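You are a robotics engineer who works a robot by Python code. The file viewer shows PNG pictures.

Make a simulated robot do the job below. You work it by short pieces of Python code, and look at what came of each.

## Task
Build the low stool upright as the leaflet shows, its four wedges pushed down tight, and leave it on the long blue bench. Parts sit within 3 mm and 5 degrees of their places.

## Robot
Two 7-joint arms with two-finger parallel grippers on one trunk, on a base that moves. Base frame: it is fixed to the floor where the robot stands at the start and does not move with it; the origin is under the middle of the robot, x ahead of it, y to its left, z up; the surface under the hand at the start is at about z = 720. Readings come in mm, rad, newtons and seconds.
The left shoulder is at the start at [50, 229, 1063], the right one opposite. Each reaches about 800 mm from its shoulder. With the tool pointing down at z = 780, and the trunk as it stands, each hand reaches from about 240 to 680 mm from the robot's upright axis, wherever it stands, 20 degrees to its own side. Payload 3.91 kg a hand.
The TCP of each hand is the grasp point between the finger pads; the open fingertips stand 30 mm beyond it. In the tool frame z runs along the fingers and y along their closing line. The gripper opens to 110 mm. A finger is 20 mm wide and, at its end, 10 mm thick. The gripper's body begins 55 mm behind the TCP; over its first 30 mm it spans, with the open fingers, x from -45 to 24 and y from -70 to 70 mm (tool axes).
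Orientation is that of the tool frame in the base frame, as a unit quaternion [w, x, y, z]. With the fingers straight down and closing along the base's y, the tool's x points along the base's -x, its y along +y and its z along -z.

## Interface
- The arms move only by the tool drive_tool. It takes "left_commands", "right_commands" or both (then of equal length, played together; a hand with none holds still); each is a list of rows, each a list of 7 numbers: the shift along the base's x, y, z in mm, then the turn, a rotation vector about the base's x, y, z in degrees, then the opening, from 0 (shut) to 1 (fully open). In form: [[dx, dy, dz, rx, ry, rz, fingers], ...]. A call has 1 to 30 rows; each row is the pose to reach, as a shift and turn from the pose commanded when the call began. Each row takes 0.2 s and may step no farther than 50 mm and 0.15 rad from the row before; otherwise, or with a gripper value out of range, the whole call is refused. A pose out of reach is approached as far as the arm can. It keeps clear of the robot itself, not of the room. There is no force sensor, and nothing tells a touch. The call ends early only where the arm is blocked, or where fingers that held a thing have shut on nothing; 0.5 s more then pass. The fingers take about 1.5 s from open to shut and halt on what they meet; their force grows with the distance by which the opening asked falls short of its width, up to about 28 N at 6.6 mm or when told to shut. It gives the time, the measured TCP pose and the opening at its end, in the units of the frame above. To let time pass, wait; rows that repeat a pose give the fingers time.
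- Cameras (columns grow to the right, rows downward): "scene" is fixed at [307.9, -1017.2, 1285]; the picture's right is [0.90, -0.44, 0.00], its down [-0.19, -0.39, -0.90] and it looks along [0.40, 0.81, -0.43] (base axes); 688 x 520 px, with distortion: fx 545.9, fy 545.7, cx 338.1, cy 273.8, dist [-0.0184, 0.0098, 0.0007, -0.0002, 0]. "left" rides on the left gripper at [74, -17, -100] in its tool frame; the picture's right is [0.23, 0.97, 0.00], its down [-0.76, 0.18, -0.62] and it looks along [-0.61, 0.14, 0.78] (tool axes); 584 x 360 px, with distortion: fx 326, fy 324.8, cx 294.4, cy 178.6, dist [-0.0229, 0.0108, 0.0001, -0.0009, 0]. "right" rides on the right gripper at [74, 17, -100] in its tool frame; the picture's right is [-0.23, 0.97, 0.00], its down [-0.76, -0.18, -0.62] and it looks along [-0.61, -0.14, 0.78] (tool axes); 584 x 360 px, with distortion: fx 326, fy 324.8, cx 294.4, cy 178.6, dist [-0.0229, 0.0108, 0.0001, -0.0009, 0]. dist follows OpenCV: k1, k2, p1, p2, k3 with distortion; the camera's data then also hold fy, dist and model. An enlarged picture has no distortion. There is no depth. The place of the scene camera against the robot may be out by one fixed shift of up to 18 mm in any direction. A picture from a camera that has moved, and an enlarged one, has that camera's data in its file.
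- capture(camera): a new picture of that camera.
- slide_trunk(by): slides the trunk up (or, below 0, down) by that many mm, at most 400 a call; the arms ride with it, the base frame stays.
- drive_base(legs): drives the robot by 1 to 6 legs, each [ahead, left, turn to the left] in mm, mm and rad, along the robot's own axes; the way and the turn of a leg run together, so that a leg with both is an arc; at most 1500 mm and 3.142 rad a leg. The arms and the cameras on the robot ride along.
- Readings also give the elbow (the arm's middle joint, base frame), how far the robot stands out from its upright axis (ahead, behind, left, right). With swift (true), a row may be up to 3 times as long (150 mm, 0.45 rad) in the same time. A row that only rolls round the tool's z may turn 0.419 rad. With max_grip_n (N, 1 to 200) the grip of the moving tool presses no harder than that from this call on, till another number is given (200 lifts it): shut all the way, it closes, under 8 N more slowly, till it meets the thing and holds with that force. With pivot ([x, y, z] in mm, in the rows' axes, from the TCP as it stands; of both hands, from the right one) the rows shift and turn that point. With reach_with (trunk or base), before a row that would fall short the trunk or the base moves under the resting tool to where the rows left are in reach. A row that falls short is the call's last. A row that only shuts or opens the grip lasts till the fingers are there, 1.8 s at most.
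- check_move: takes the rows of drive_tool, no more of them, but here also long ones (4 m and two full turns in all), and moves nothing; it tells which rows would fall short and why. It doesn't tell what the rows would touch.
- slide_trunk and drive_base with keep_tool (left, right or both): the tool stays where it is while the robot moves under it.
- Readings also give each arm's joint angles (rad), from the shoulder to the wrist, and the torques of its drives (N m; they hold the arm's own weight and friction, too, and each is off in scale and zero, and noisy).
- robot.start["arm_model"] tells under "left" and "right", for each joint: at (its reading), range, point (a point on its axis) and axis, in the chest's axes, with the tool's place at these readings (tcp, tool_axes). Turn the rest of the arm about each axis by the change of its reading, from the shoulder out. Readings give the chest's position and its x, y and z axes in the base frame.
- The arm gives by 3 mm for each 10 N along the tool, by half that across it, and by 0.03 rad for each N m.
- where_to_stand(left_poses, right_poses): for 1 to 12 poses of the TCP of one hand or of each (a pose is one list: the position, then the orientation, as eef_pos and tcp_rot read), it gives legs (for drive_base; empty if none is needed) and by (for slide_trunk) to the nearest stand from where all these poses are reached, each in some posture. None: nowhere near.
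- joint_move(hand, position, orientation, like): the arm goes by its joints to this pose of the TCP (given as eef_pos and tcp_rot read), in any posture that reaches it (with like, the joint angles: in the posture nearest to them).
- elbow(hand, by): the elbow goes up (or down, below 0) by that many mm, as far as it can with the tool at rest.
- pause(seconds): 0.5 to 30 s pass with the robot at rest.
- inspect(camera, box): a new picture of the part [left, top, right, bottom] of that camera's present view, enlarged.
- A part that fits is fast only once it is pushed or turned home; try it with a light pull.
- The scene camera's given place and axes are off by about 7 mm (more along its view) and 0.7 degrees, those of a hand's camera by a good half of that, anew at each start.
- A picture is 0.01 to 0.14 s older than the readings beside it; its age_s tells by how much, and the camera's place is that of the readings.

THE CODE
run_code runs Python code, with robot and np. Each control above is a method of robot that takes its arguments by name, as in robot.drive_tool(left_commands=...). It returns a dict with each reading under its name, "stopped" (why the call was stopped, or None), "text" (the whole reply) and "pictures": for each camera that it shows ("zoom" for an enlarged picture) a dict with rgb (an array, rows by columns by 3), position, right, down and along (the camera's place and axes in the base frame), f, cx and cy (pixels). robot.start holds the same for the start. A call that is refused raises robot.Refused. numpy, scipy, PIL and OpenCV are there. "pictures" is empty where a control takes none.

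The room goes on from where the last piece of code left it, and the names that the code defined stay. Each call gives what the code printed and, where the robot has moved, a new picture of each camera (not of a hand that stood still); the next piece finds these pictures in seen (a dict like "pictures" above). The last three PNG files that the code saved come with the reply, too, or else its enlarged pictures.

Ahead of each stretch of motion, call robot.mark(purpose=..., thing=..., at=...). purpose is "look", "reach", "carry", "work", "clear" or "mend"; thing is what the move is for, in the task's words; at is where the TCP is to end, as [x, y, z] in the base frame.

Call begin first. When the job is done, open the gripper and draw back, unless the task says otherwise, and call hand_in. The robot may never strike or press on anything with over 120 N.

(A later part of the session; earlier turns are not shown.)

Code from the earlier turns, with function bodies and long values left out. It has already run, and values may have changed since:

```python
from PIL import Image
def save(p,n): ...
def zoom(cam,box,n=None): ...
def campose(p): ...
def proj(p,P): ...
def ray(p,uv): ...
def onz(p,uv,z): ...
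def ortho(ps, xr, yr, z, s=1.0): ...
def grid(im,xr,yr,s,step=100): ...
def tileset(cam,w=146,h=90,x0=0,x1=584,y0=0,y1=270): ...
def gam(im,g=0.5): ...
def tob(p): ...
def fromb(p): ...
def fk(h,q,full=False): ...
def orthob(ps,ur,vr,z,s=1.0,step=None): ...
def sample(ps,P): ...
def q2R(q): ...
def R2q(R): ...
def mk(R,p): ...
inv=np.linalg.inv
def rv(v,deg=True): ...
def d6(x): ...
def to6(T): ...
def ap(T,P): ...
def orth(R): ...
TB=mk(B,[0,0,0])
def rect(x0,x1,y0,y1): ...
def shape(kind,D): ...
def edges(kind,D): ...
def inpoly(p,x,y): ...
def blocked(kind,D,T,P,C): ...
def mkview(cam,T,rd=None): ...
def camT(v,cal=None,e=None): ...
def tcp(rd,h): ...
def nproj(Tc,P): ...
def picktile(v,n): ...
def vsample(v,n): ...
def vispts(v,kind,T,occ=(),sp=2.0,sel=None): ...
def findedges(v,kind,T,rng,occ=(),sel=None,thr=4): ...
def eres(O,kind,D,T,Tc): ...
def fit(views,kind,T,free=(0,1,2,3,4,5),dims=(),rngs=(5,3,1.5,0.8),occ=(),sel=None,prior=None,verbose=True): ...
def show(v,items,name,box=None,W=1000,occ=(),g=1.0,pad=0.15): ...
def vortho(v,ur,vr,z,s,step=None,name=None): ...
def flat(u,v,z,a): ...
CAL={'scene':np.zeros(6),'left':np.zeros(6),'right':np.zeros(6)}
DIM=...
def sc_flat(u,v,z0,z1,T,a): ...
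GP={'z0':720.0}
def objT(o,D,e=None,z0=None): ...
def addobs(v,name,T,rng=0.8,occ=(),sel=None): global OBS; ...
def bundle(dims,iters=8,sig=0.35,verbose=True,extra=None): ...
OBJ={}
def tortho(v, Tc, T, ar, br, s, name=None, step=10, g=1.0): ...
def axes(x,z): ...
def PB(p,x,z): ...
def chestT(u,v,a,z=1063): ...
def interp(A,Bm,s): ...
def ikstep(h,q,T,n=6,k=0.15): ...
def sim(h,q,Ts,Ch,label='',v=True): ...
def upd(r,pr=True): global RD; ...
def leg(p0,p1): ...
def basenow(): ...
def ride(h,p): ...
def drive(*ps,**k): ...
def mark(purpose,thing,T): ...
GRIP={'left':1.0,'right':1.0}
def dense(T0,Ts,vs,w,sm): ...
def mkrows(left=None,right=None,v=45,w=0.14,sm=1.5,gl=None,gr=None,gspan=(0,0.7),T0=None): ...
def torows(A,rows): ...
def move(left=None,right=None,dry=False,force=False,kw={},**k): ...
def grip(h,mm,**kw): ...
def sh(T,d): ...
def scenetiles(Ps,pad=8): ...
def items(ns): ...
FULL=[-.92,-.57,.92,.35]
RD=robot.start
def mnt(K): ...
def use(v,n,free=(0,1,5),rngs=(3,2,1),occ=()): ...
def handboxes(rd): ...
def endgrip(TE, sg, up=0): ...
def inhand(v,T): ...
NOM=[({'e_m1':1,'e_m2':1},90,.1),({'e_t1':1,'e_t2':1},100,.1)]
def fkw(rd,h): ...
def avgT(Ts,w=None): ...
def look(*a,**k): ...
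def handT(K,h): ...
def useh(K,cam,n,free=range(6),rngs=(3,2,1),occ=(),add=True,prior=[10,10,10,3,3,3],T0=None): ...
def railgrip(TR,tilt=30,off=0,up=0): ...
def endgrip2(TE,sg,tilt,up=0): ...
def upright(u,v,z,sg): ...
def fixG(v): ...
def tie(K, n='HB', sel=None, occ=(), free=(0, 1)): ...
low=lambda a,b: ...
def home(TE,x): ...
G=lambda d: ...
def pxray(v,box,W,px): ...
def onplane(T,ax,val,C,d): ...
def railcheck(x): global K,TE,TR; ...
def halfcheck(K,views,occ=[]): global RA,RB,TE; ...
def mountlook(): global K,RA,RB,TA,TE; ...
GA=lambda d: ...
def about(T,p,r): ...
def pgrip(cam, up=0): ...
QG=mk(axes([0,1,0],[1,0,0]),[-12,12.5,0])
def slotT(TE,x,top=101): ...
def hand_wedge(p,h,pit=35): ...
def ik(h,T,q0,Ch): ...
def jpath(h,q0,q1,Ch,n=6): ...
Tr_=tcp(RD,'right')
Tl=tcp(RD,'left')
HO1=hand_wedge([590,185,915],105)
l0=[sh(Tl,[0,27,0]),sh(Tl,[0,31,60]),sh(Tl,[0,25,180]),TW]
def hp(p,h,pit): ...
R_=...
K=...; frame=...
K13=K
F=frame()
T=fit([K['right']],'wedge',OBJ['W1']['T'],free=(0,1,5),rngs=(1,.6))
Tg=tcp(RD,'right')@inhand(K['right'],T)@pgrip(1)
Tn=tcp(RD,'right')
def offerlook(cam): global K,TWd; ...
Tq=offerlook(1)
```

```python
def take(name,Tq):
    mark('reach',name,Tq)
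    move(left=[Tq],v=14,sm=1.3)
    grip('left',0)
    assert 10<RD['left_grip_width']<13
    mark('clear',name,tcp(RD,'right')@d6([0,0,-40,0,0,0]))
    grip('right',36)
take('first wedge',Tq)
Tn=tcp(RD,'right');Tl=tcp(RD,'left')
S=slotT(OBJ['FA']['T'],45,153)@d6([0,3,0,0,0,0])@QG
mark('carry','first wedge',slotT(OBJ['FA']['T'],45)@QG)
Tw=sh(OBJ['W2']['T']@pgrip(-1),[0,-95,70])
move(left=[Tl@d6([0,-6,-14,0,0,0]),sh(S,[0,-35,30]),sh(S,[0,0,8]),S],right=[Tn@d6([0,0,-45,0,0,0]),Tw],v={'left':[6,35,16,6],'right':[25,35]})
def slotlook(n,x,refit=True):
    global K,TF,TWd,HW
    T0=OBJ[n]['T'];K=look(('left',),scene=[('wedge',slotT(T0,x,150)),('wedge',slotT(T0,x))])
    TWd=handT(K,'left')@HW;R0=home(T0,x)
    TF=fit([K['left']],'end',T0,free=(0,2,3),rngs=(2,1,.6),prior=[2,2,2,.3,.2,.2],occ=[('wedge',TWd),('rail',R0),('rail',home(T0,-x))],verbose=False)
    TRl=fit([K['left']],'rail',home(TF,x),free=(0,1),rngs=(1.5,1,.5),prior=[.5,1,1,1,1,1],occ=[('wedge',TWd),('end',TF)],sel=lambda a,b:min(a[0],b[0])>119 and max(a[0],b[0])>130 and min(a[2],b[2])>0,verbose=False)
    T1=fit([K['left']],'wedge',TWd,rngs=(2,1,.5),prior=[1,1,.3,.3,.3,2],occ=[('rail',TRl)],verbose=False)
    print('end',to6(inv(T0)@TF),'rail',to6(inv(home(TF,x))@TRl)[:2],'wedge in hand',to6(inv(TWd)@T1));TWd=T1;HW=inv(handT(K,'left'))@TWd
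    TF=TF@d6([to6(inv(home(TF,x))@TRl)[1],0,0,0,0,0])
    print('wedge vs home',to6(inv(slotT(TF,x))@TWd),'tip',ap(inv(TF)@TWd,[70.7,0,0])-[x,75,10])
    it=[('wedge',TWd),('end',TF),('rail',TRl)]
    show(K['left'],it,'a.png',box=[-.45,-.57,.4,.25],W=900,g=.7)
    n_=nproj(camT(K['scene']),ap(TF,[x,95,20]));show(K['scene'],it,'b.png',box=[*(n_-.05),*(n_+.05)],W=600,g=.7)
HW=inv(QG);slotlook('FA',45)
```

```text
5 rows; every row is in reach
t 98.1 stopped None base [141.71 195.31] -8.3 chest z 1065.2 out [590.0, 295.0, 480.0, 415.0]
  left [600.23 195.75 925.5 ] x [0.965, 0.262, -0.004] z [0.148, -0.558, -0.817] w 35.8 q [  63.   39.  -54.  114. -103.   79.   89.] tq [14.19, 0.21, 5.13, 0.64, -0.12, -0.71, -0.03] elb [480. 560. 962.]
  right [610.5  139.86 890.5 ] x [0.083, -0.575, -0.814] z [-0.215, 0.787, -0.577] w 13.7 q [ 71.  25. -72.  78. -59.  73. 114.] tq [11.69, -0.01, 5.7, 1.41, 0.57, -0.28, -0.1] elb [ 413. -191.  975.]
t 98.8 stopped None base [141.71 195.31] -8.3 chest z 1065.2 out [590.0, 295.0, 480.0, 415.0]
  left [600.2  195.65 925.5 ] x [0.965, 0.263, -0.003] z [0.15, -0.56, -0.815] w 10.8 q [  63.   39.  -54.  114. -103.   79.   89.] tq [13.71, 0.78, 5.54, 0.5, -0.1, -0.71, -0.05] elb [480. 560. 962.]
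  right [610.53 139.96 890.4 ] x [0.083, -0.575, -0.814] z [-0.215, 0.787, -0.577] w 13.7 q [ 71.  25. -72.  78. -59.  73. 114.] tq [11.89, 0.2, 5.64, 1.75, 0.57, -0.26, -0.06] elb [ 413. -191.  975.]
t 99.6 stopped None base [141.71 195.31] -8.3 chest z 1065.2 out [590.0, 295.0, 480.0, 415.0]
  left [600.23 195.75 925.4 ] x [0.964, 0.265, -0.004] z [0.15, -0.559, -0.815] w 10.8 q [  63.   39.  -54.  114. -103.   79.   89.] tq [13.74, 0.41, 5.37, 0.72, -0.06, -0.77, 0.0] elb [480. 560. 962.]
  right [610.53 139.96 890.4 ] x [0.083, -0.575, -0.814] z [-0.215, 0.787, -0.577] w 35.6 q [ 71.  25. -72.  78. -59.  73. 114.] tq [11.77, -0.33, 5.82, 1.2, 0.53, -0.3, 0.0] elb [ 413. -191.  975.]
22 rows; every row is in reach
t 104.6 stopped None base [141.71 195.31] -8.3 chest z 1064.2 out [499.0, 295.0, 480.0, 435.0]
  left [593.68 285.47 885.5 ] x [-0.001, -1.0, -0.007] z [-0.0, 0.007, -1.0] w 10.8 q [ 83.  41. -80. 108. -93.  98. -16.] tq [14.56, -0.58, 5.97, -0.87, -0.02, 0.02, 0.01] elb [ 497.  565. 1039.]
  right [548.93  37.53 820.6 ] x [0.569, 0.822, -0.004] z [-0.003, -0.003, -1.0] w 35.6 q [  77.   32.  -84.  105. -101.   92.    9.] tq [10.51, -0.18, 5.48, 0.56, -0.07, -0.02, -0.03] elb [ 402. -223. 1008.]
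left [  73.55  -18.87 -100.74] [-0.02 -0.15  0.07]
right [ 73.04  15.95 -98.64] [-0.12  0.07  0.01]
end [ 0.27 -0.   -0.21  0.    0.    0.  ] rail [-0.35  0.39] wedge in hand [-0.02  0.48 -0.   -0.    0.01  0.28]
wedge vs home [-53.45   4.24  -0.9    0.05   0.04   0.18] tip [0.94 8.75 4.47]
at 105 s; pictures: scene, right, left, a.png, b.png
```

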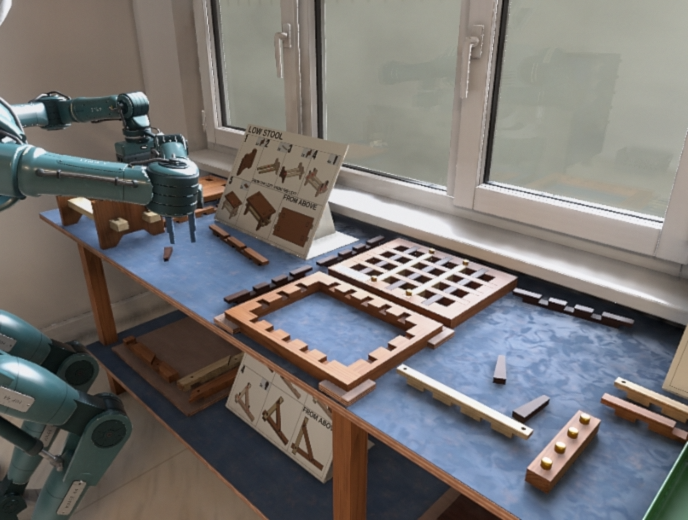

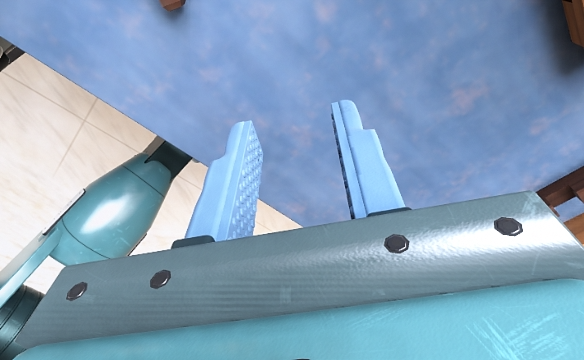

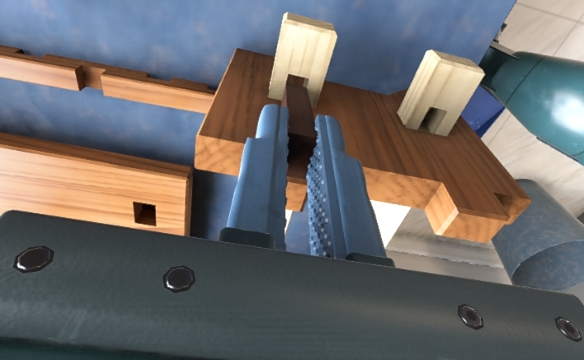

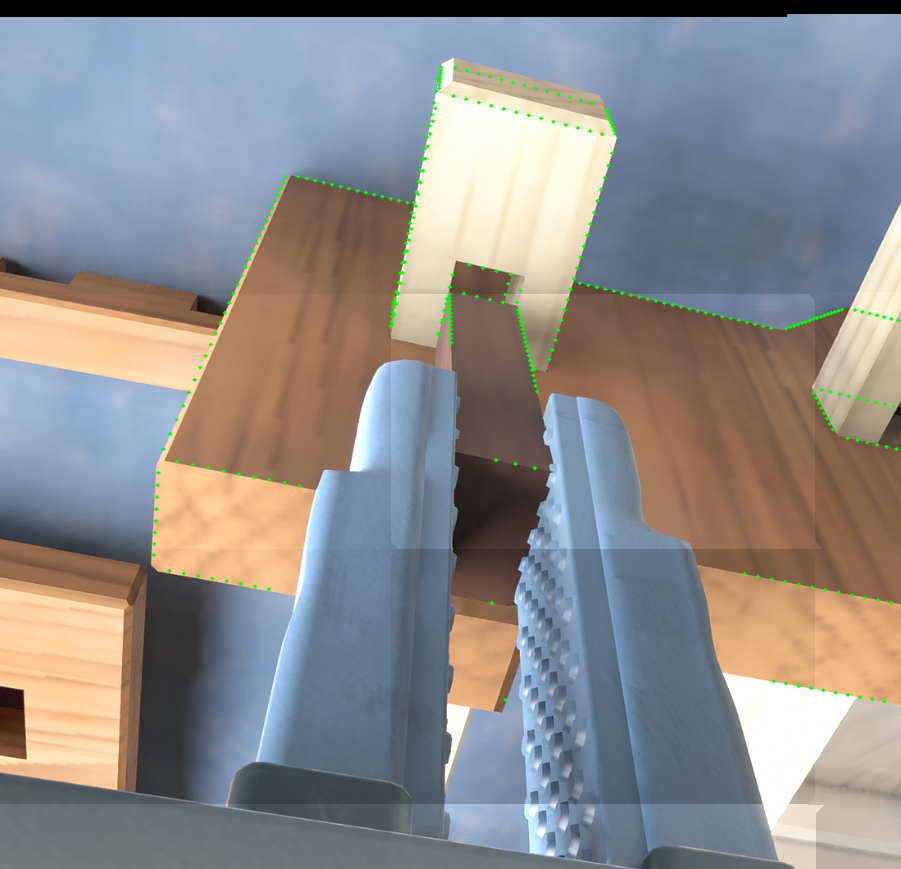

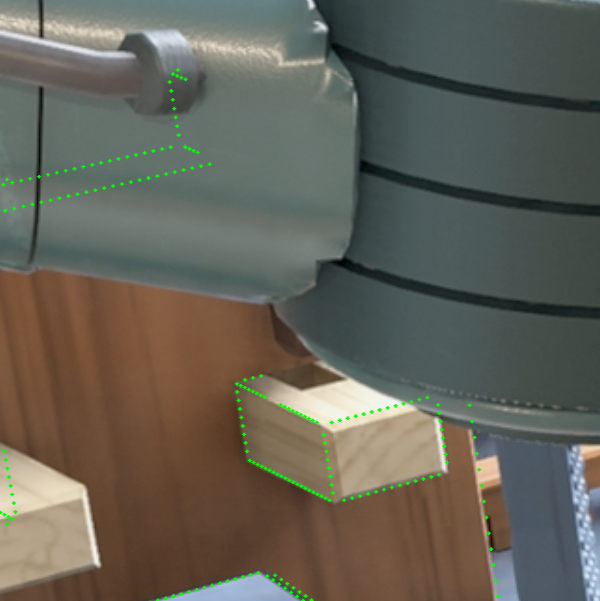

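```python
def force(h,rd,rd0):
    P,R,pts,ax=fk(h,rd[h+'_joint angles'],True);J=np.cross(ax,P-pts)/1000
    dt=np.array(rd[h+'_joint torques'])-rd0[h+'_joint torques'];w=np.array([1,1,1.5,1.5,5,5,0])
    F=np.linalg.lstsq(J*w[:,None],dt*w,rcond=None)[0];return tob(np.array(rd['chest axes']).T@F)
def insert(name,n,x):
    global GQ,RDn
    Hn=inv(tcp(RD,'left'))@TWd;TF0=TF.copy();rd0=RD
    GQ=lambda top,y=0:slotT(TF0,x,top)@d6([0,y,0,0,0,0])@inv(Hn)
    mark('work',name,GQ(101))
    move(left=[GQ(149,2.8),GQ(139,2.5)],v=[3,5],sm=1)
    F=force('left',RD,rd0);print('F',F)
    if F[2]<-9: print('did not enter');return
    move(left=[GQ(120,1.0),GQ(103,0.1)],v=[9,6],sm=1);RDn=RD
    print('F',force('left',RD,rd0))
    slotlook(n,x)
insert('first wedge','FA',45)
```

```text
5 rows; every row is in reach
t 105.9 stopped None base [141.71 195.31] -8.3 chest z 1064.2 out [499.0, 295.0, 483.0, 436.0]
  left [592.17 288.74 870.3 ] x [-0.001, -1.0, -0.007] z [-0.0, 0.007, -1.0] w 10.8 q [ 82.  42. -81. 108. -95.  96. -16.] tq [14.06, 0.34, 5.82, -0.23, -0.1, -0.14, 0.01] elb [ 489.  569. 1032.]
  right [548.76  37.06 820.5 ] x [0.569, 0.822, -0.003] z [-0.004, -0.001, -1.0] w 35.6 q [  77.   32.  -84.  105. -100.   92.    9.] tq [10.37, 0.3, 5.56, 0.68, -0.02, -0.16, -0.08] elb [ 402. -223. 1008.]
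F [ 0.31 -0.44 -0.99]
6 rows; every row is in reach
t 107.4 stopped None base [141.71 195.31] -8.3 chest z 1064.2 out [499.0, 295.0, 483.0, 436.0]
  left [594.01 289.8  833.5 ] x [-0.001, -1.0, -0.01] z [0.003, 0.01, -1.0] w 10.8 q [ 78.  42. -83. 107. -99.  92. -17.] tq [13.63, -0.43, 5.57, -0.04, 0.02, -0.4, -0.01] elb [ 487.  571. 1016.]
  right [548.83  37.25 820.6 ] x [0.569, 0.822, -0.003] z [-0.004, -0.001, -1.0] w 35.6 q [  77.   32.  -84.  105. -100.   92.    9.] tq [10.25, 0.77, 5.54, 0.64, -0.02, -0.1, -0.1] elb [ 402. -223. 1008.]
F [ 0.08 -1.97 -2.2 ]
left [ 73.46 -16.81 -99.15] [0.1  0.06 0.12]
right [ 72.36  16.64 -98.77] [-0.19 -0.18 -0.01]
end [ 0.74 -0.    0.05  0.2   0.   -0.  ] rail [-0.71  0.33] wedge in hand [-0.   -0.01  0.   -0.    0.    0.02]
wedge vs home [-0.95 -0.34  0.07 -0.    0.14  0.33] tip [  0.11 -43.75   0.07]
at 107 s; pictures: scene, left, a.png, b.png
```

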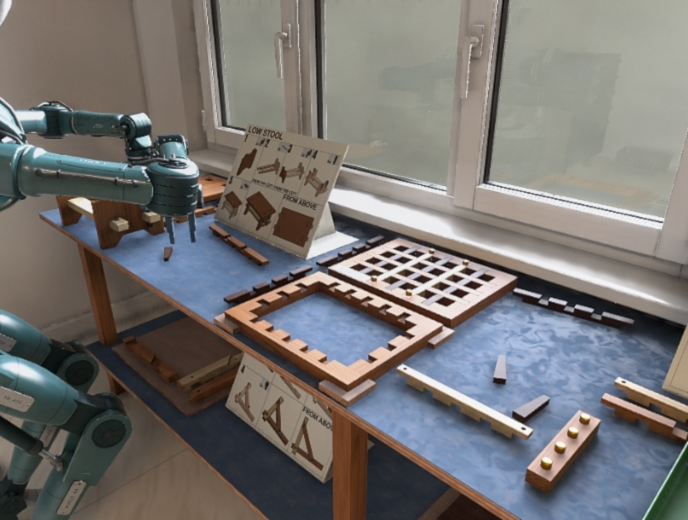

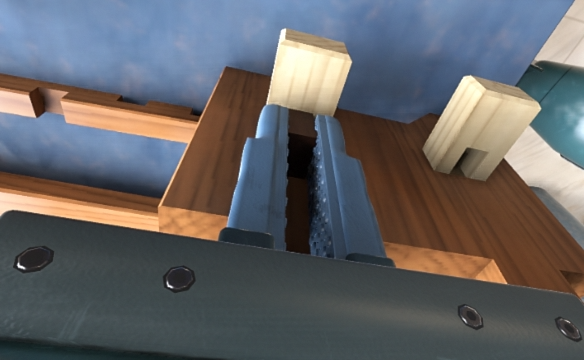

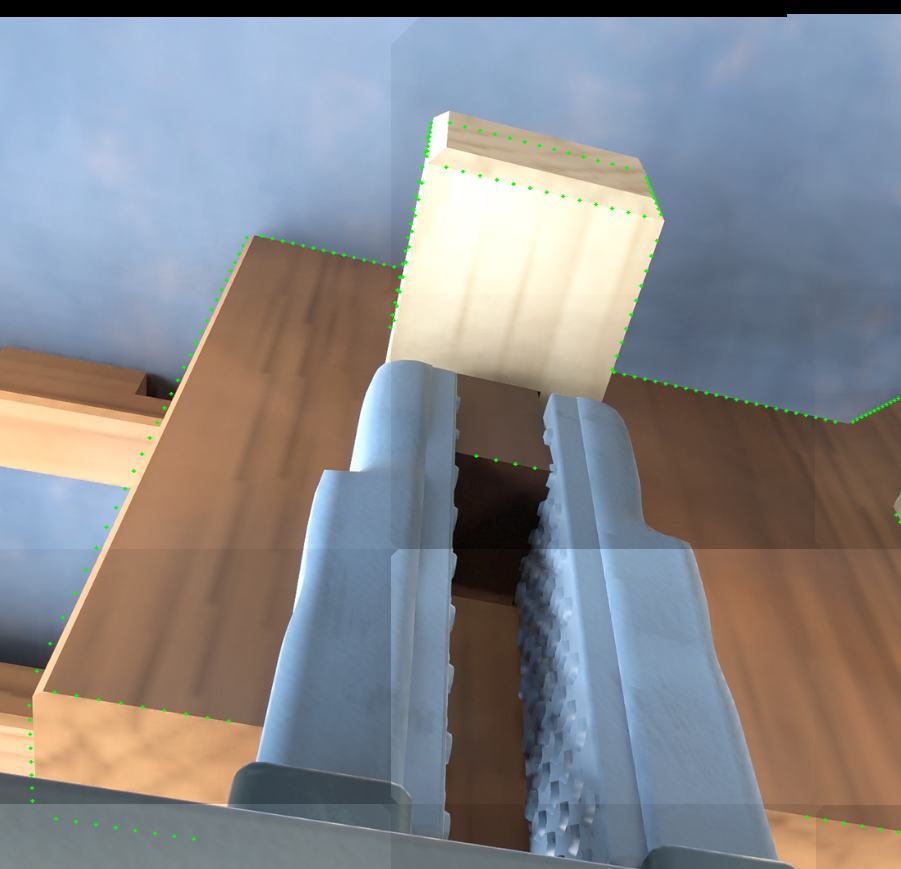

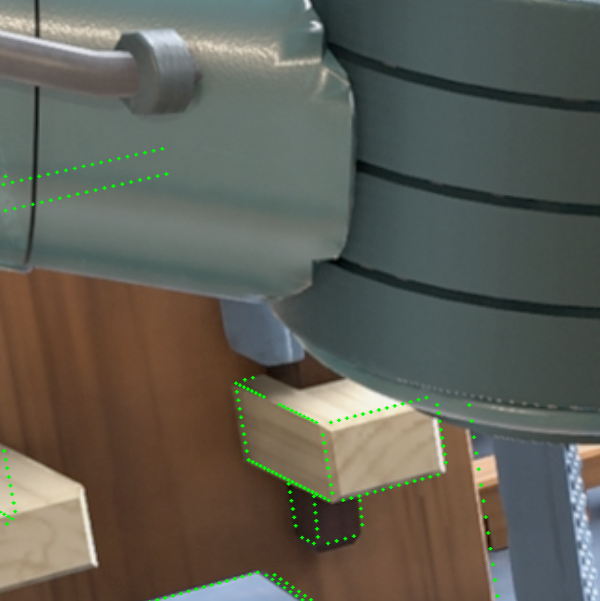

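```python
def dz(h,zs):
    return upd(robot.drive_tool(**{h+'_commands':[[0,0,z,0,0,0,GRIP[h]] for z in zs]}))
dz('left',[-3,-6,-9,-11]);print('F',force('left',RD,RDn))
slotlook('FA',45)
```

```text
t 108.4 stopped None base [141.71 195.31] -8.3 chest z 1064.0 out [499.0, 295.0, 482.0, 436.0]
  left [593.26 291.01 830.6 ] x [0.002, -1.0, -0.009] z [0.006, 0.009, -1.0] w 10.8 q [  78.   42.  -83.  107. -100.   92.  -17.] tq [7.69, -1.22, 2.33, -0.56, 0.1, -1.38, -0.05] elb [ 487.  573. 1013.]
  right [547.86  38.43 820.5 ] x [0.569, 0.822, -0.003] z [-0.004, -0.001, -1.0] w 35.6 q [  77.   32.  -84.  105. -100.   92.    9.] tq [9.89, 0.4, 5.49, 0.91, -0.03, -0.11, -0.03] elb [ 402. -223. 1008.]
F [  1.29  -4.67 -14.67]
left [ 74.09 -18.39 -98.67] [ 0.   -0.05  0.14]
right [  72.34   16.95 -100.17] [-0.13  0.06  0.12]
end [ 0.06 -0.   -0.85 -0.21  0.    0.  ] rail [-0.16  1.1 ] wedge in hand [ 0.02  0.02 -0.   -0.    0.    0.03]
wedge vs home [ 2.54  0.2   0.14 -0.12  0.32 -0.08] tip [  0.25 -47.24   0.1 ]
at 108 s; pictures: scene, left, a.png, b.png
```

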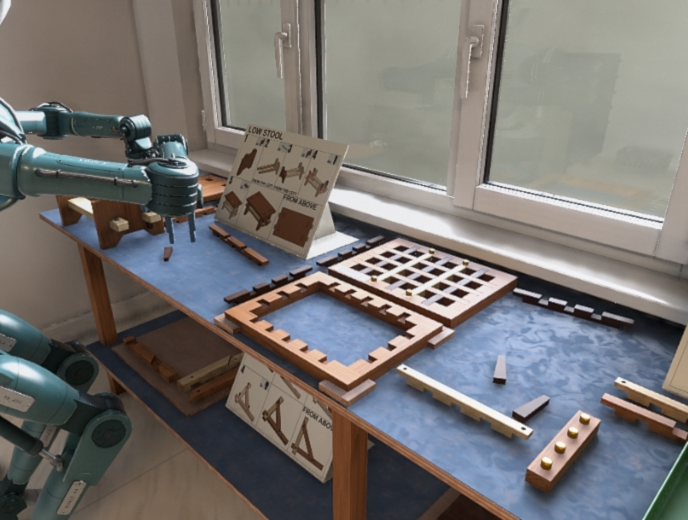

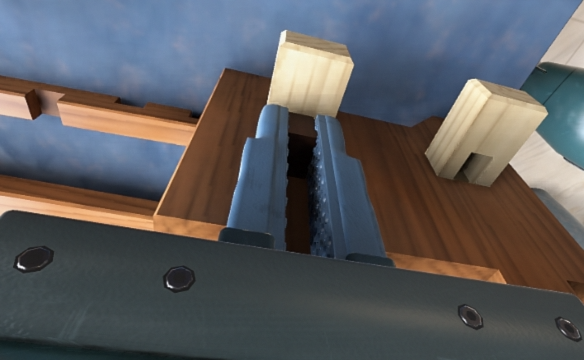

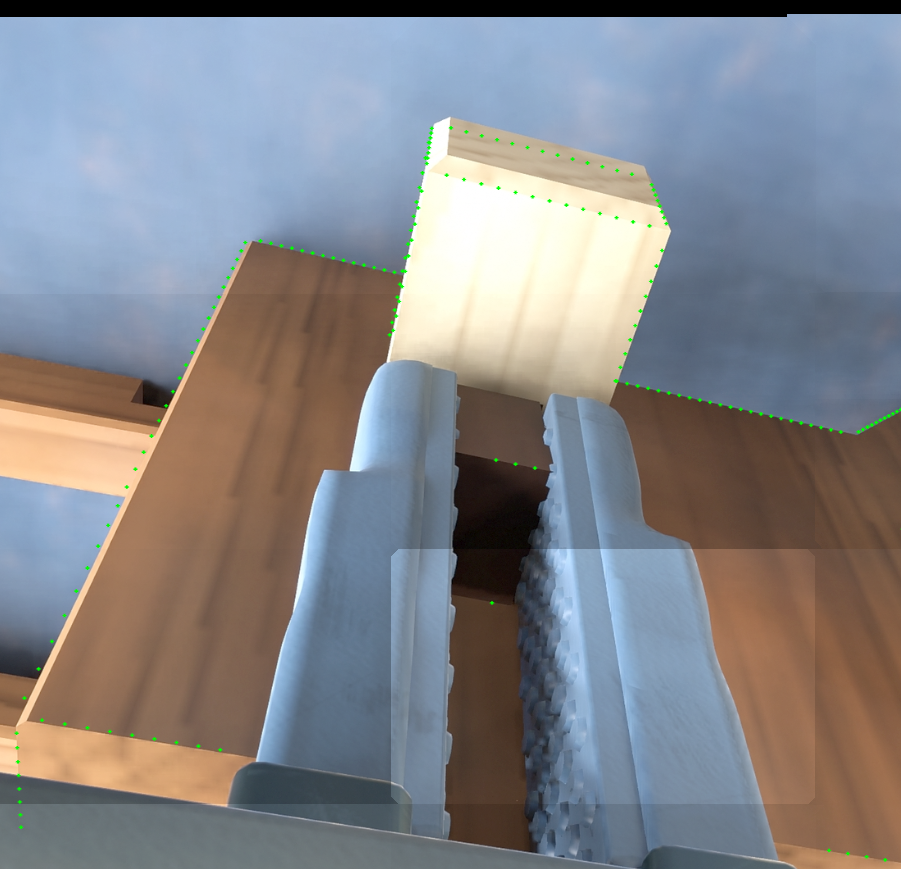

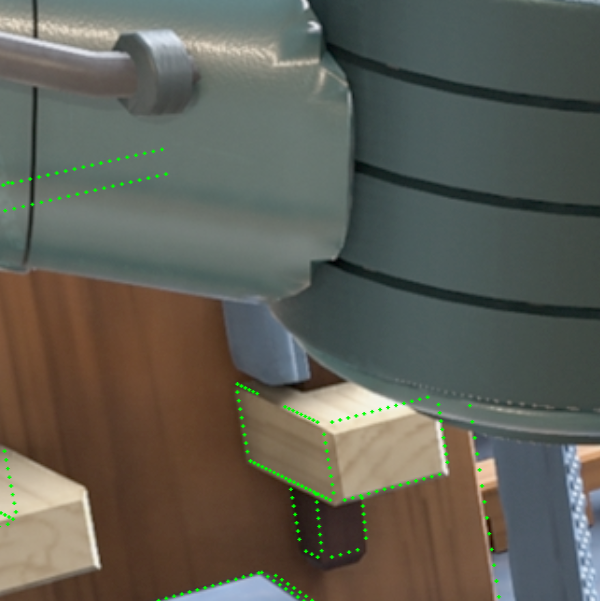

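```python
dz('left',[-3,-5.5,-7]);print('F',force('left',RD,RDn))
slotlook('FA',45)
```

```text
t 109.1 stopped None base [141.61 195.34] -8.3 chest z 1064.7 out [498.0, 295.0, 481.0, 436.0]
  left [593.38 290.12 827.9 ] x [0.002, -1.0, -0.015] z [0.007, 0.015, -1.0] w 10.8 q [  77.   41.  -83.  107. -100.   92.  -17.] tq [3.53, -1.62, -0.03, -1.39, -0.18, -2.03, -0.04] elb [ 485.  566. 1014.]
  right [547.42  38.37 820.8 ] x [0.569, 0.822, -0.004] z [-0.003, -0.003, -1.0] w 35.6 q [  77.   32.  -84.  105. -100.   92.    9.] tq [9.91, 0.12, 5.4, 0.53, -0.09, -0.15, -0.03] elb [ 402. -223. 1008.]
F [  3.83  -7.33 -25.76]
left [  73.44  -17.04 -100.27] [ 0.1  -0.07 -0.05]
right [  72.19   17.02 -100.23] [-0.04  0.01  0.08]
end [ 0.41 -0.   -0.19  0.01  0.    0.  ] rail [-0.35  0.41] wedge in hand [-0.01 -0.05 -0.   -0.    0.    0.09]
wedge vs home [ 4.24 -0.15  0.12 -0.17  0.45 -0.05] tip [  0.43 -48.93  -0.22]
at 109 s; pictures: scene, a.png, b.png
```

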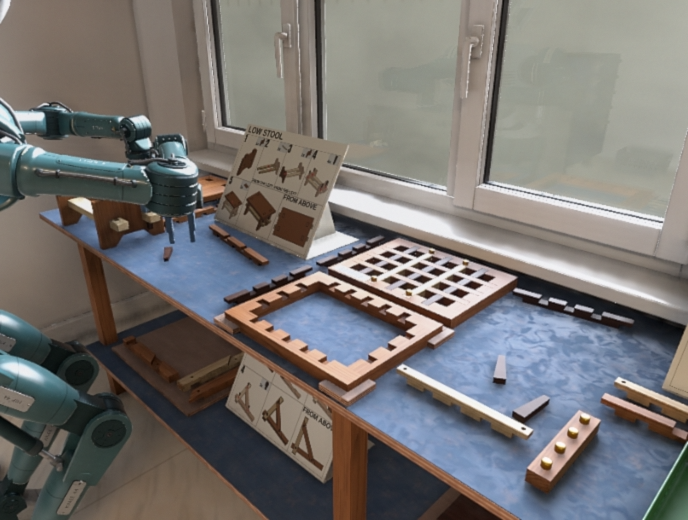

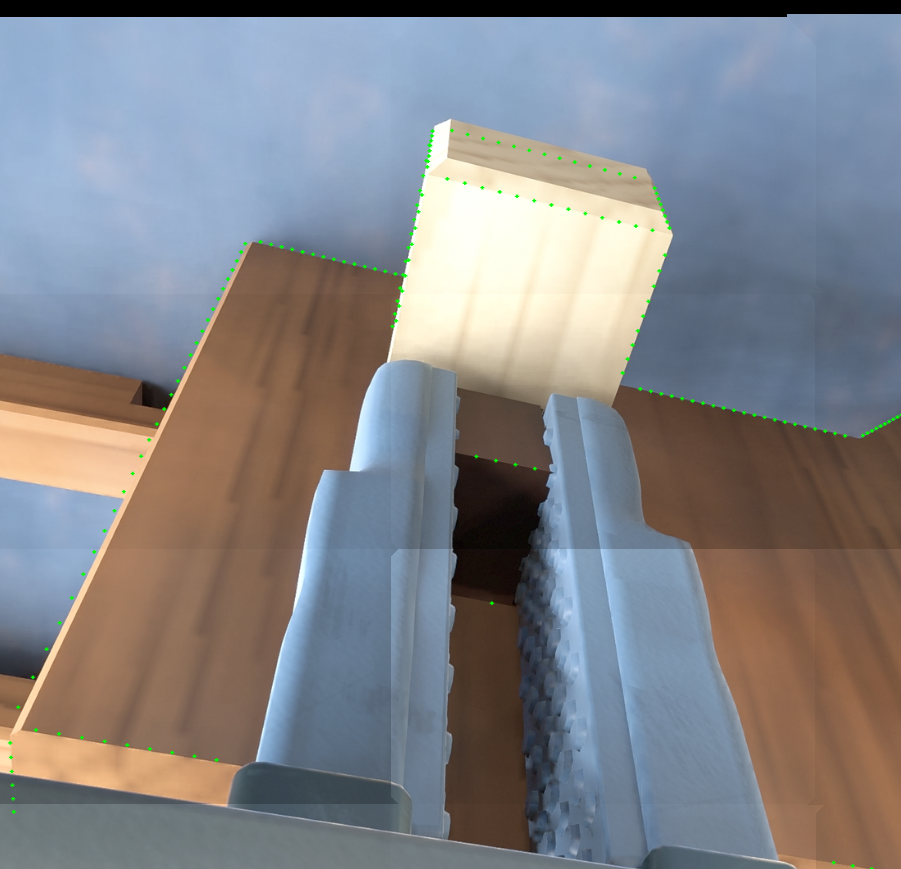

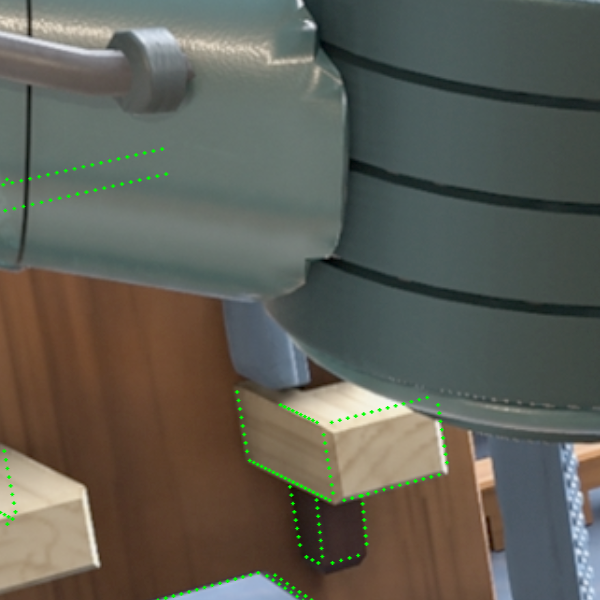

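```python
def depth(K,n,x,TW,cam='left'):
    T0=OBJ[n]['T'];R0=home(T0,x)
    tn=lambda a,b:min(a[0],b[0])>119 and max(a[0],b[0])>130
    TR=fit([K[cam],K['scene']],'rail',R0,free=(0,1,2),rngs=(2,1,.5),prior=[2,2,2,1,1,1],occ=[('wedge',TW),('end',T0)],sel=tn,verbose=False)
    TR1=fit([K[cam]],'rail',TR,free=(0,1,2),rngs=(1,.5),prior=[2,2,2,1,1,1],occ=[('wedge',TW),('end',T0)],sel=lambda a,b:tn(a,b) and min(a[2],b[2])>0,verbose=False)
    TRs=fit([K['scene']],'rail',R0,free=(1,2),rngs=(2,1,.7),occ=[('wedge',TW),('end',T0)],sel=lambda a,b:tn(a,b) and a[0]!=b[0] and abs(a[1])>10,verbose=False)
    print('rail',to6(inv(R0)@TR)[:3],'rail(scene)',to6(inv(R0)@TRs)[:3],'wedge head above rail top',ap(inv(TR1)@TW,[0,0,0])-[140,0,10])
depth(K,'FA',45,TWd)
dz('left',[6,11,14,15.5]);print('F',force('left',RD,RDn))
slotlook('FA',45);depth(K,'FA',45,TWd)
```

```text
rail [-0.68  0.66 -0.43] rail(scene) [ 0.   -6.09  4.92] wedge head above rail top [-0.07 -0.26 20.85]
t 110.3 stopped None base [141.71 195.31] -8.3 chest z 1064.7 out [499.0, 295.0, 482.0, 436.0]
  left [592.75 289.81 829.  ] x [-0.001, -1.0, -0.01] z [0.003, 0.01, -1.0] w 10.8 q [  78.   42.  -83.  108. -100.   92.  -17.] tq [16.86, 0.23, 6.95, 0.18, 0.13, 0.18, -0.05] elb [ 485.  566. 1014.]
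  right [547.84  36.21 821.9 ] x [0.569, 0.822, -0.003] z [-0.004, -0.001, -1.0] w 35.6 q [  77.   32.  -84.  105. -100.   92.    9.] tq [9.72, 0.0, 5.84, 0.79, 0.02, -0.13, -0.05] elb [ 402. -224. 1004.]
F [-1.34  2.77  7.59]
left [ 73.72 -17.57 -99.45] [0.03 0.01 0.13]
right [ 74.5   16.87 -98.58] [-0.19 -0.04 -0.06]
end [-0.29  0.    0.66 -0.51  0.    0.  ] rail [0.05 0.65] wedge in hand [-0.01 -0.03  0.   -0.    0.    0.08]
wedge vs home [ 3.48  0.53  0.22  0.04  0.17 -0.2 ] tip [ -0.01 -48.18   0.28]
rail [ 0.11 -0.06  0.69] rail(scene) [ 0.   -4.81  4.44] wedge head above rail top [-0.5  -0.26 19.58]
at 110 s; pictures: scene, a.png, b.png
```

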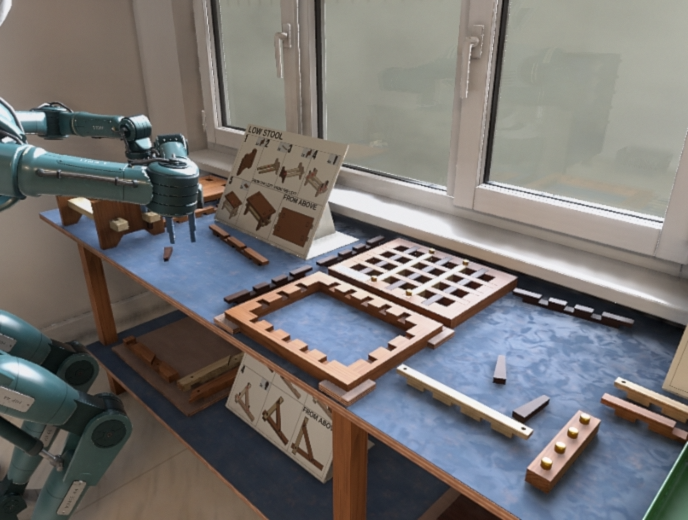

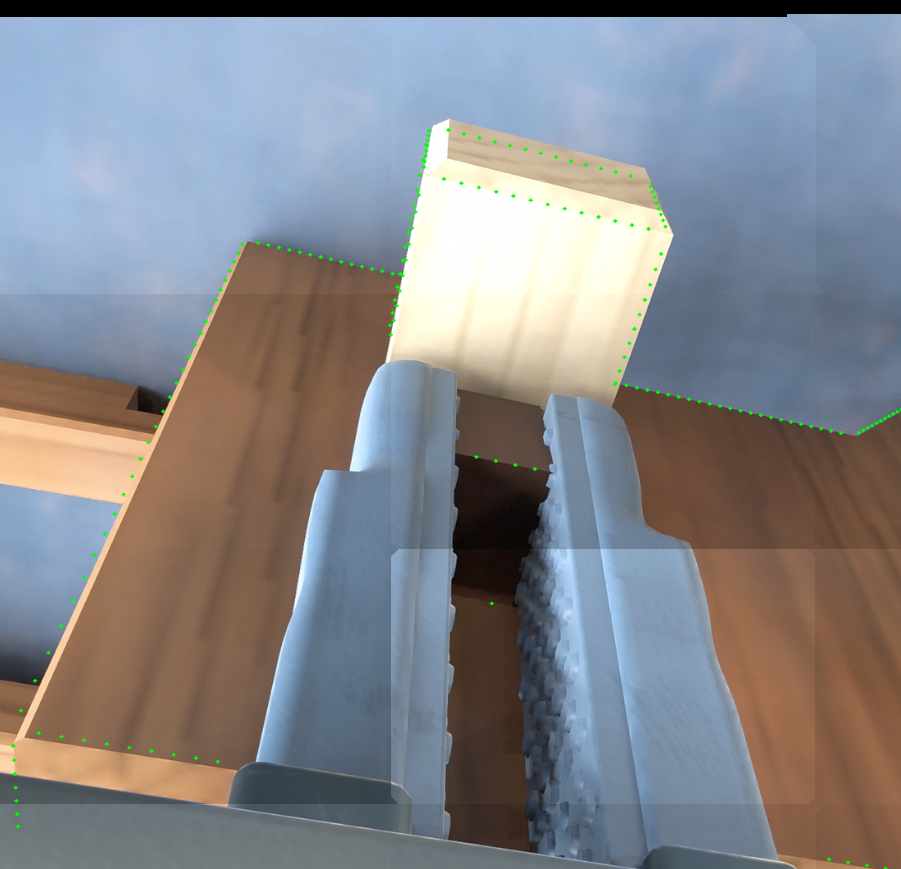

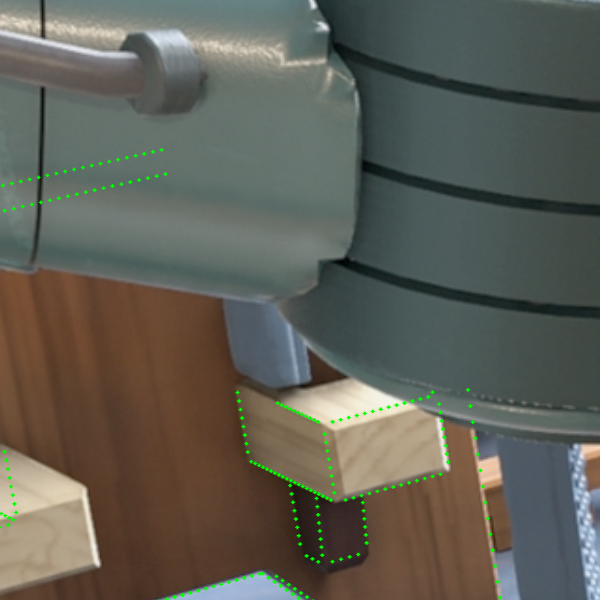

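```python
def letgo(name,d=-1.5):
    mark('clear',name,sh(tcp(RD,'left'),[0,0,70]))
    upd(robot.drive_tool(left_commands=[[0,0,d,0,0,0,0],[0,0,d,0,0,0,30/110]]),pr=False);GRIP['left']=30/110
letgo('first wedge')
Tl=tcp(RD,'left');Tg=OBJ['W2']['T']@pgrip(-1)
HO2=hand_wedge([580,185,915],60)
TW=TB@mk((inv(TB)@HO2@QG)[:3,:3],[620,300,975])
mark('reach','second wedge',Tg)
move(left=[sh(Tl,[0,-4,30]),sh(Tl,[0,-8,90]),TW],right=[sh(Tg,[0,-25,55]),sh(Tg,[0,0,25])],v={'left':[20,40,40],'right':12},gl=36)
K=look(('right',),scene=items('FA'))
T=fit([K['right']],'wedge',OBJ['W2']['T'],free=(0,1,5),rngs=(2,1,.6))
Tg=tcp(RD,'right')@inhand(K['right'],T)@pgrip(-1);print(tob(Tg[:3,3]))
F=frame()
TF=fit([K['scene']],'end',OBJ['FA']['T'],free=(0,2),rngs=(3,2,1),occ=F[2:],sel=low)
Tw=fit([K['scene']],'wedge',slotT(TF,45,97),free=(0,2),rngs=(3,2,1),occ=[('rail',home(TF,45))]);print(to6(inv(slotT(TF,45,0))@Tw))
show(K['scene'],[('end',TF),('wedge',Tw),('rail',home(TF,45))],'a.png',box=[*(nproj(camT(K['scene']),ap(TF,[10,75,20]))-.07),*(nproj(camT(K['scene']),ap(TF,[10,75,20]))+.07)],g=.6);
```

```text
14 rows; every row is in reach
t 114.4 stopped None base [141.71 195.31] -8.3 chest z 1061.5 out [580.0, 295.0, 519.0, 347.0]
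  left [620.24 300.54 974.6 ] x [0.866, -0.501, 0.002] z [-0.285, -0.495, -0.821] w 35.9 q [ 83.  48. -68.  91. -62.  93.  25.] tq [15.04, -0.07, 5.82, -0.6, 0.55, -0.26, -0.1] elb [ 472.  600. 1045.]
  right [548.45 133.83 776.6 ] x [0.571, 0.821, 0.001] z [-0.003, 0.003, -1.0] w 35.6 q [  74.   16.  -88.   96. -106.   89.   17.] tq [10.27, -0.1, 5.64, 1.13, 0.0, -0.17, -0.08] elb [ 437. -146.  976.]
left [ 73.18 -16.76 -99.34] [ 0.14 -0.16  0.03]
right [  72.17   16.2  -101.01] [-0.04  0.06 -0.01]
wedge [('right', 115, 0.07)] b [ 567.35  177.58  726.02   -0.     -0.   -120.92] {}
[548.6  132.69 750.92]
end [('scene', 150, 0.09)] b [547.88 311.9  720.04  90.32  -0.03  -0.03] {}
wedge [] b [ 592.88  301.34  816.98 -127.1    -0.31  127.1 ] {}
[-97.  -0.   0.  -0.  -0.   0.]
at 114 s; pictures: scene, right, left, a.png
```

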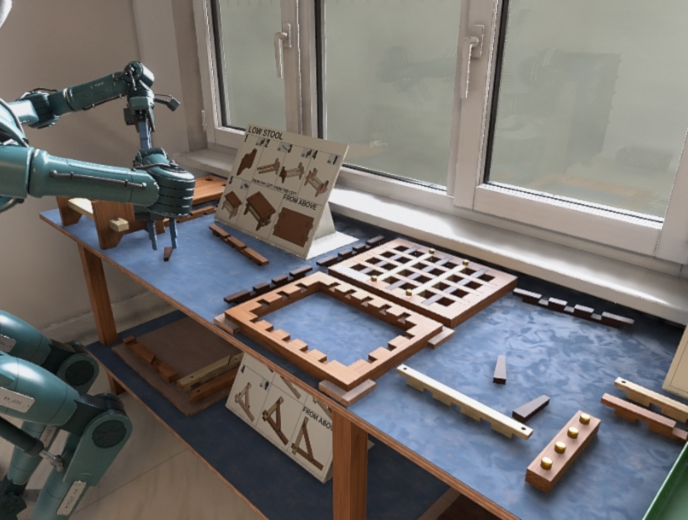

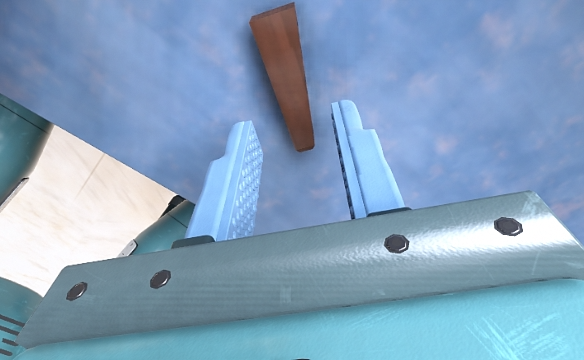

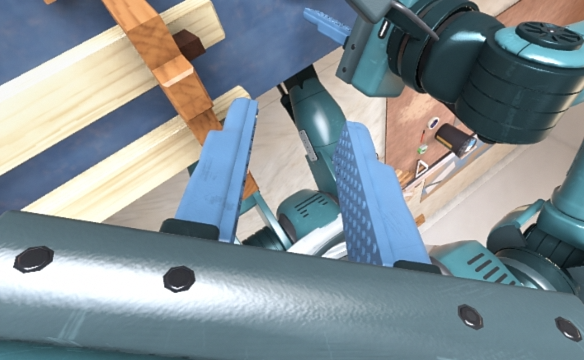

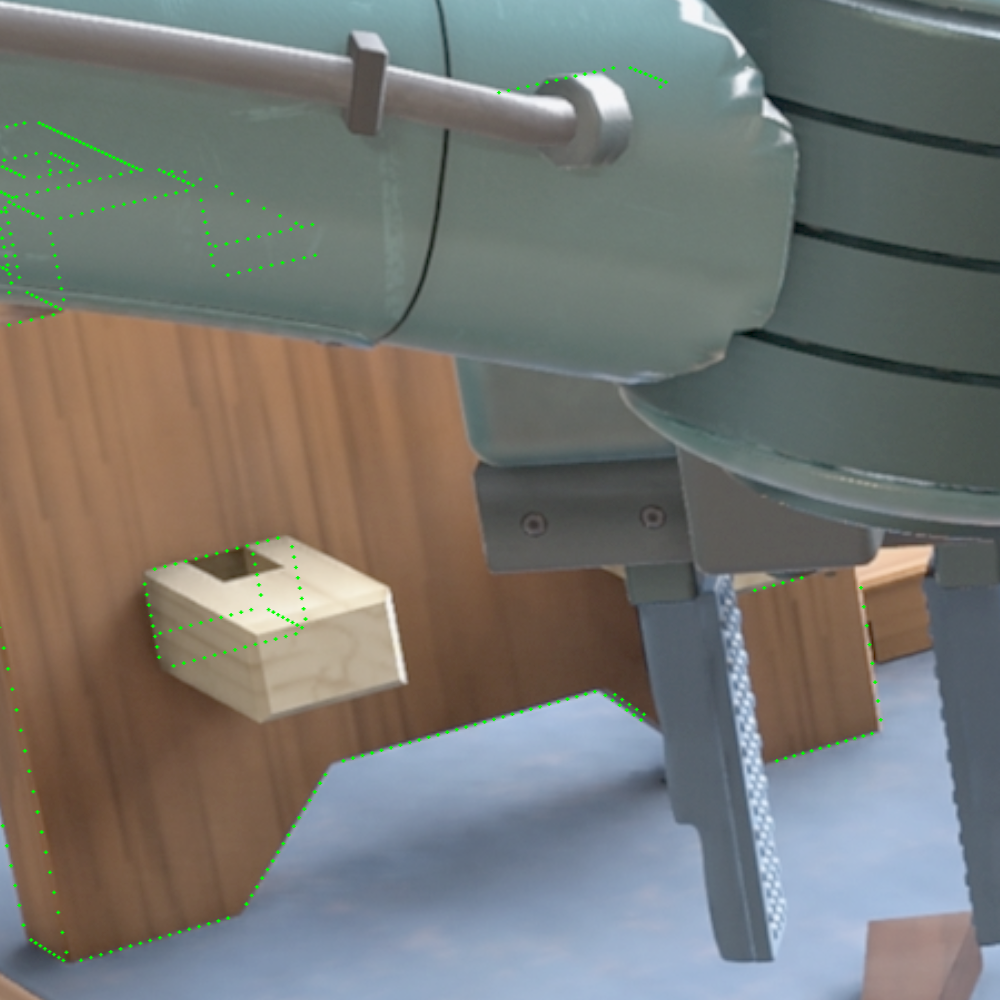

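```python
Tg=sh(Tg,[0,0,.5])
move(right=[sh(Tg,[0,0,7]),Tg],v=[15,8],sm=1)
grip('right',0)
mark('carry','second wedge',HO2@pgrip(-1))
Tn=tcp(RD,'right')
r=move(left=[HO2@QG@d6([0,0,-42,0,0,0])],right=[sh(Tn,[0,0,20]),sh(interp(Tn,HO2@pgrip(-1),.7),[-5,-15,-25]),HO2@pgrip(-1)],v={'left':20,'right':[9,30,30]})
if r and not r['stopped']: Tq=offerlook(-1);move(left=[Tq],v=14,dry=True)
```

```text
4 rows; every row is in reach
t 115.6 stopped None base [141.71 195.31] -8.3 chest z 1061.5 out [580.0, 295.0, 518.0, 347.0]
  left [620.08 300.39 974.5 ] x [0.865, -0.502, 0.002] z [-0.284, -0.492, -0.823] w 35.9 q [ 83.  48. -68.  91. -62.  93.  25.] tq [14.78, 0.02, 5.91, -0.7, 0.68, -0.36, -0.04] elb [ 472.  600. 1045.]
  right [548.86 133.16 752.6 ] x [0.571, 0.821, 0.001] z [-0.003, 0.003, -1.0] w 35.6 q [  71.   16.  -90.   95. -108.   87.   16.] tq [10.36, -0.14, 5.66, 1.08, -0.13, -0.16, -0.01] elb [ 435. -145.  966.]
t 116.4 stopped None base [141.71 195.31] -8.3 chest z 1061.5 out [580.0, 295.0, 518.0, 347.0]
  left [620.11 300.48 974.4 ] x [0.865, -0.502, 0.002] z [-0.284, -0.492, -0.823] w 35.9 q [ 83.  48. -68.  91. -62.  93.  25.] tq [14.87, 0.26, 5.9, -0.72, 0.69, -0.35, -0.04] elb [ 472.  600. 1045.]
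  right [548.34 131.97 752.8 ] x [0.571, 0.821, 0.001] z [-0.003, 0.003, -1.0] w 13.7 q [  72.   16.  -90.   95. -108.   87.   16.] tq [9.89, -0.24, 5.64, 1.33, -0.06, -0.11, -0.07] elb [ 435. -145.  966.]
11 rows; every row is in reach
t 119.2 stopped None base [141.71 195.31] -8.3 chest z 1065.6 out [580.0, 295.0, 469.0, 487.0]
  left [605.6  204.27 959.  ] x [0.867, -0.498, -0.003] z [-0.289, -0.497, -0.818] w 35.9 q [ 83.  37. -71.  92. -66.  85.  35.] tq [15.77, -0.08, 6.12, -0.33, 0.64, -0.49, -0.04] elb [ 504.  548. 1041.]
  right [562.75 137.58 889.6 ] x [0.348, 0.464, 0.814] z [0.417, 0.702, -0.578] w 13.7 q [  61.   42.  -71.  121. -117.   46.   14.] tq [8.0, 0.69, 5.2, 1.89, -0.16, -0.71, -0.02] elb [ 347. -261.  952.]
left [  74.03  -18.51 -100.67] [ 0.22 -0.09  0.03]
right [  72.2    15.76 -100.01] [0.01 0.03 0.05]
in right [-0.04 -0.23 -1.47  0.15  0.04  0.49]
from left [ 0.01  0.19 -0.95  0.08 -0.03 -0.02]
rel [ 1.39 -2.84 42.22 -0.24  0.44  1.01]
5 rows; every row is in reach
at 119 s; pictures: scene, right, left, a.png
```

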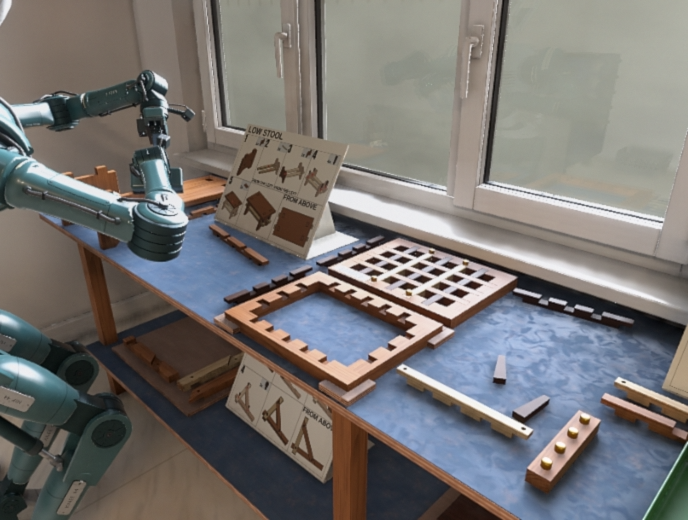

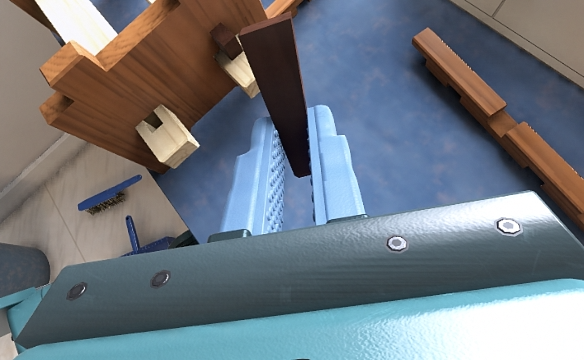

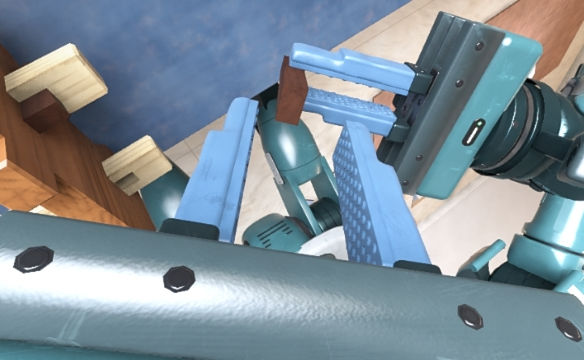

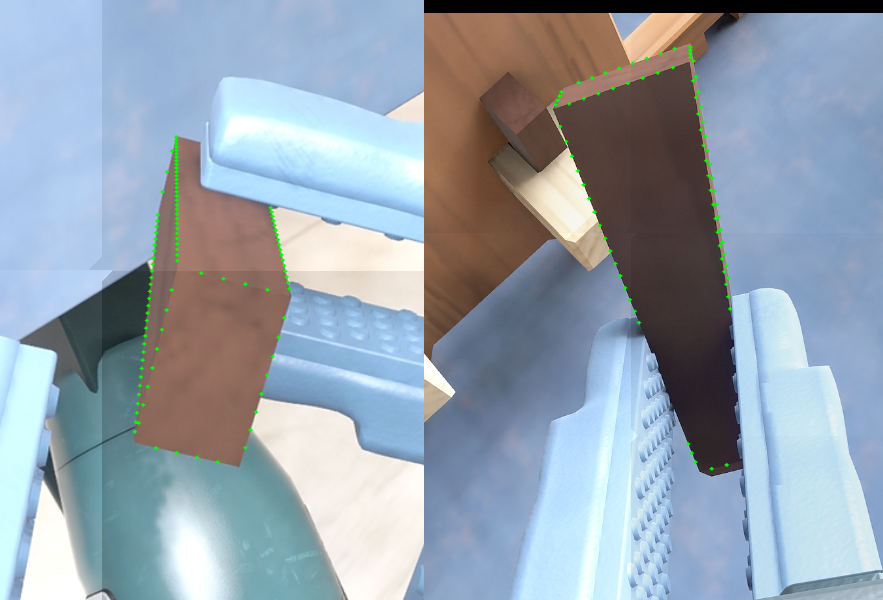

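```python
K14=K
F=[('rail',home(OBJ['FA']['T'],x)) for x in(45,-45)]
for c in('left','right'):
    Wd=slotT(OBJ['FA']['T'],45,97)
    TF=fit([K[c]],'end',OBJ['FA']['T'],rngs=(2,1,.6),prior=[2,2,2,.3,.3,.3],occ=F+[('wedge',TWd),('wedge',Wd)],verbose=False)
    Tw=fit([K[c]],'wedge',slotT(TF,45,97),free=(0,1,2),rngs=(2,1,.5),prior=[5,.3,.4,1,1,1],occ=F+[('wedge',TWd),('end',TF)],verbose=False)
    print(c,to6(inv(OBJ['FA']['T'])@TF),to6(inv(slotT(TF,45,0))@Tw))
    show(K[c],[('end',TF),('wedge',Tw)]+[('rail',home(TF,x)) for x in(45,-45)],'a.png' if c=='left' else 'b.png',box=[-.92,-.5,-.3,.15] if c=='left' else [-.6,-.55,0,0],g=.7,W=1100)
print({k:round(v,3) for k,v in DIM.items() if k[0] in'rw'})
Tw=fit([K13['right']],'wedge',OBJ['W1']['T'],free=(0,1,5),rngs=(1,.6))
tortho(K13['right'],camT(K13['right']),Tw@d6([0,0,6,0,0,0]),(-5,80),(-5,26),16,'c.png',step=5,g=.6);
```

```text
left [ 0.15 -0.31  1.55 -0.27 -0.07 -0.1 ] [-95.16  -0.48  -0.     0.     0.     0.  ]
right [ 0.26  0.13  2.39 -0.41  0.05 -0.01] [-96.44   0.    -0.49  -0.     0.     0.  ]
{'r_L': 183.525, 'r_s': 120.1, 'r_w': 21.65, 'r_t': 15.093, 'r_h1': 138.152, 'r_h2': 157.017, 'r_hw': 6.286, 'r_T': 19.941, 'w_L': 69.157, 'w_t': 10.983, 'w_h': 20.625, 'w_T': 11.96}
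wedge [('right', 114, 0.02)] b [560.19 197.64 726.02   0.     0.     0.23] {}
at 119 s; pictures: a.png, b.png, c.png
```

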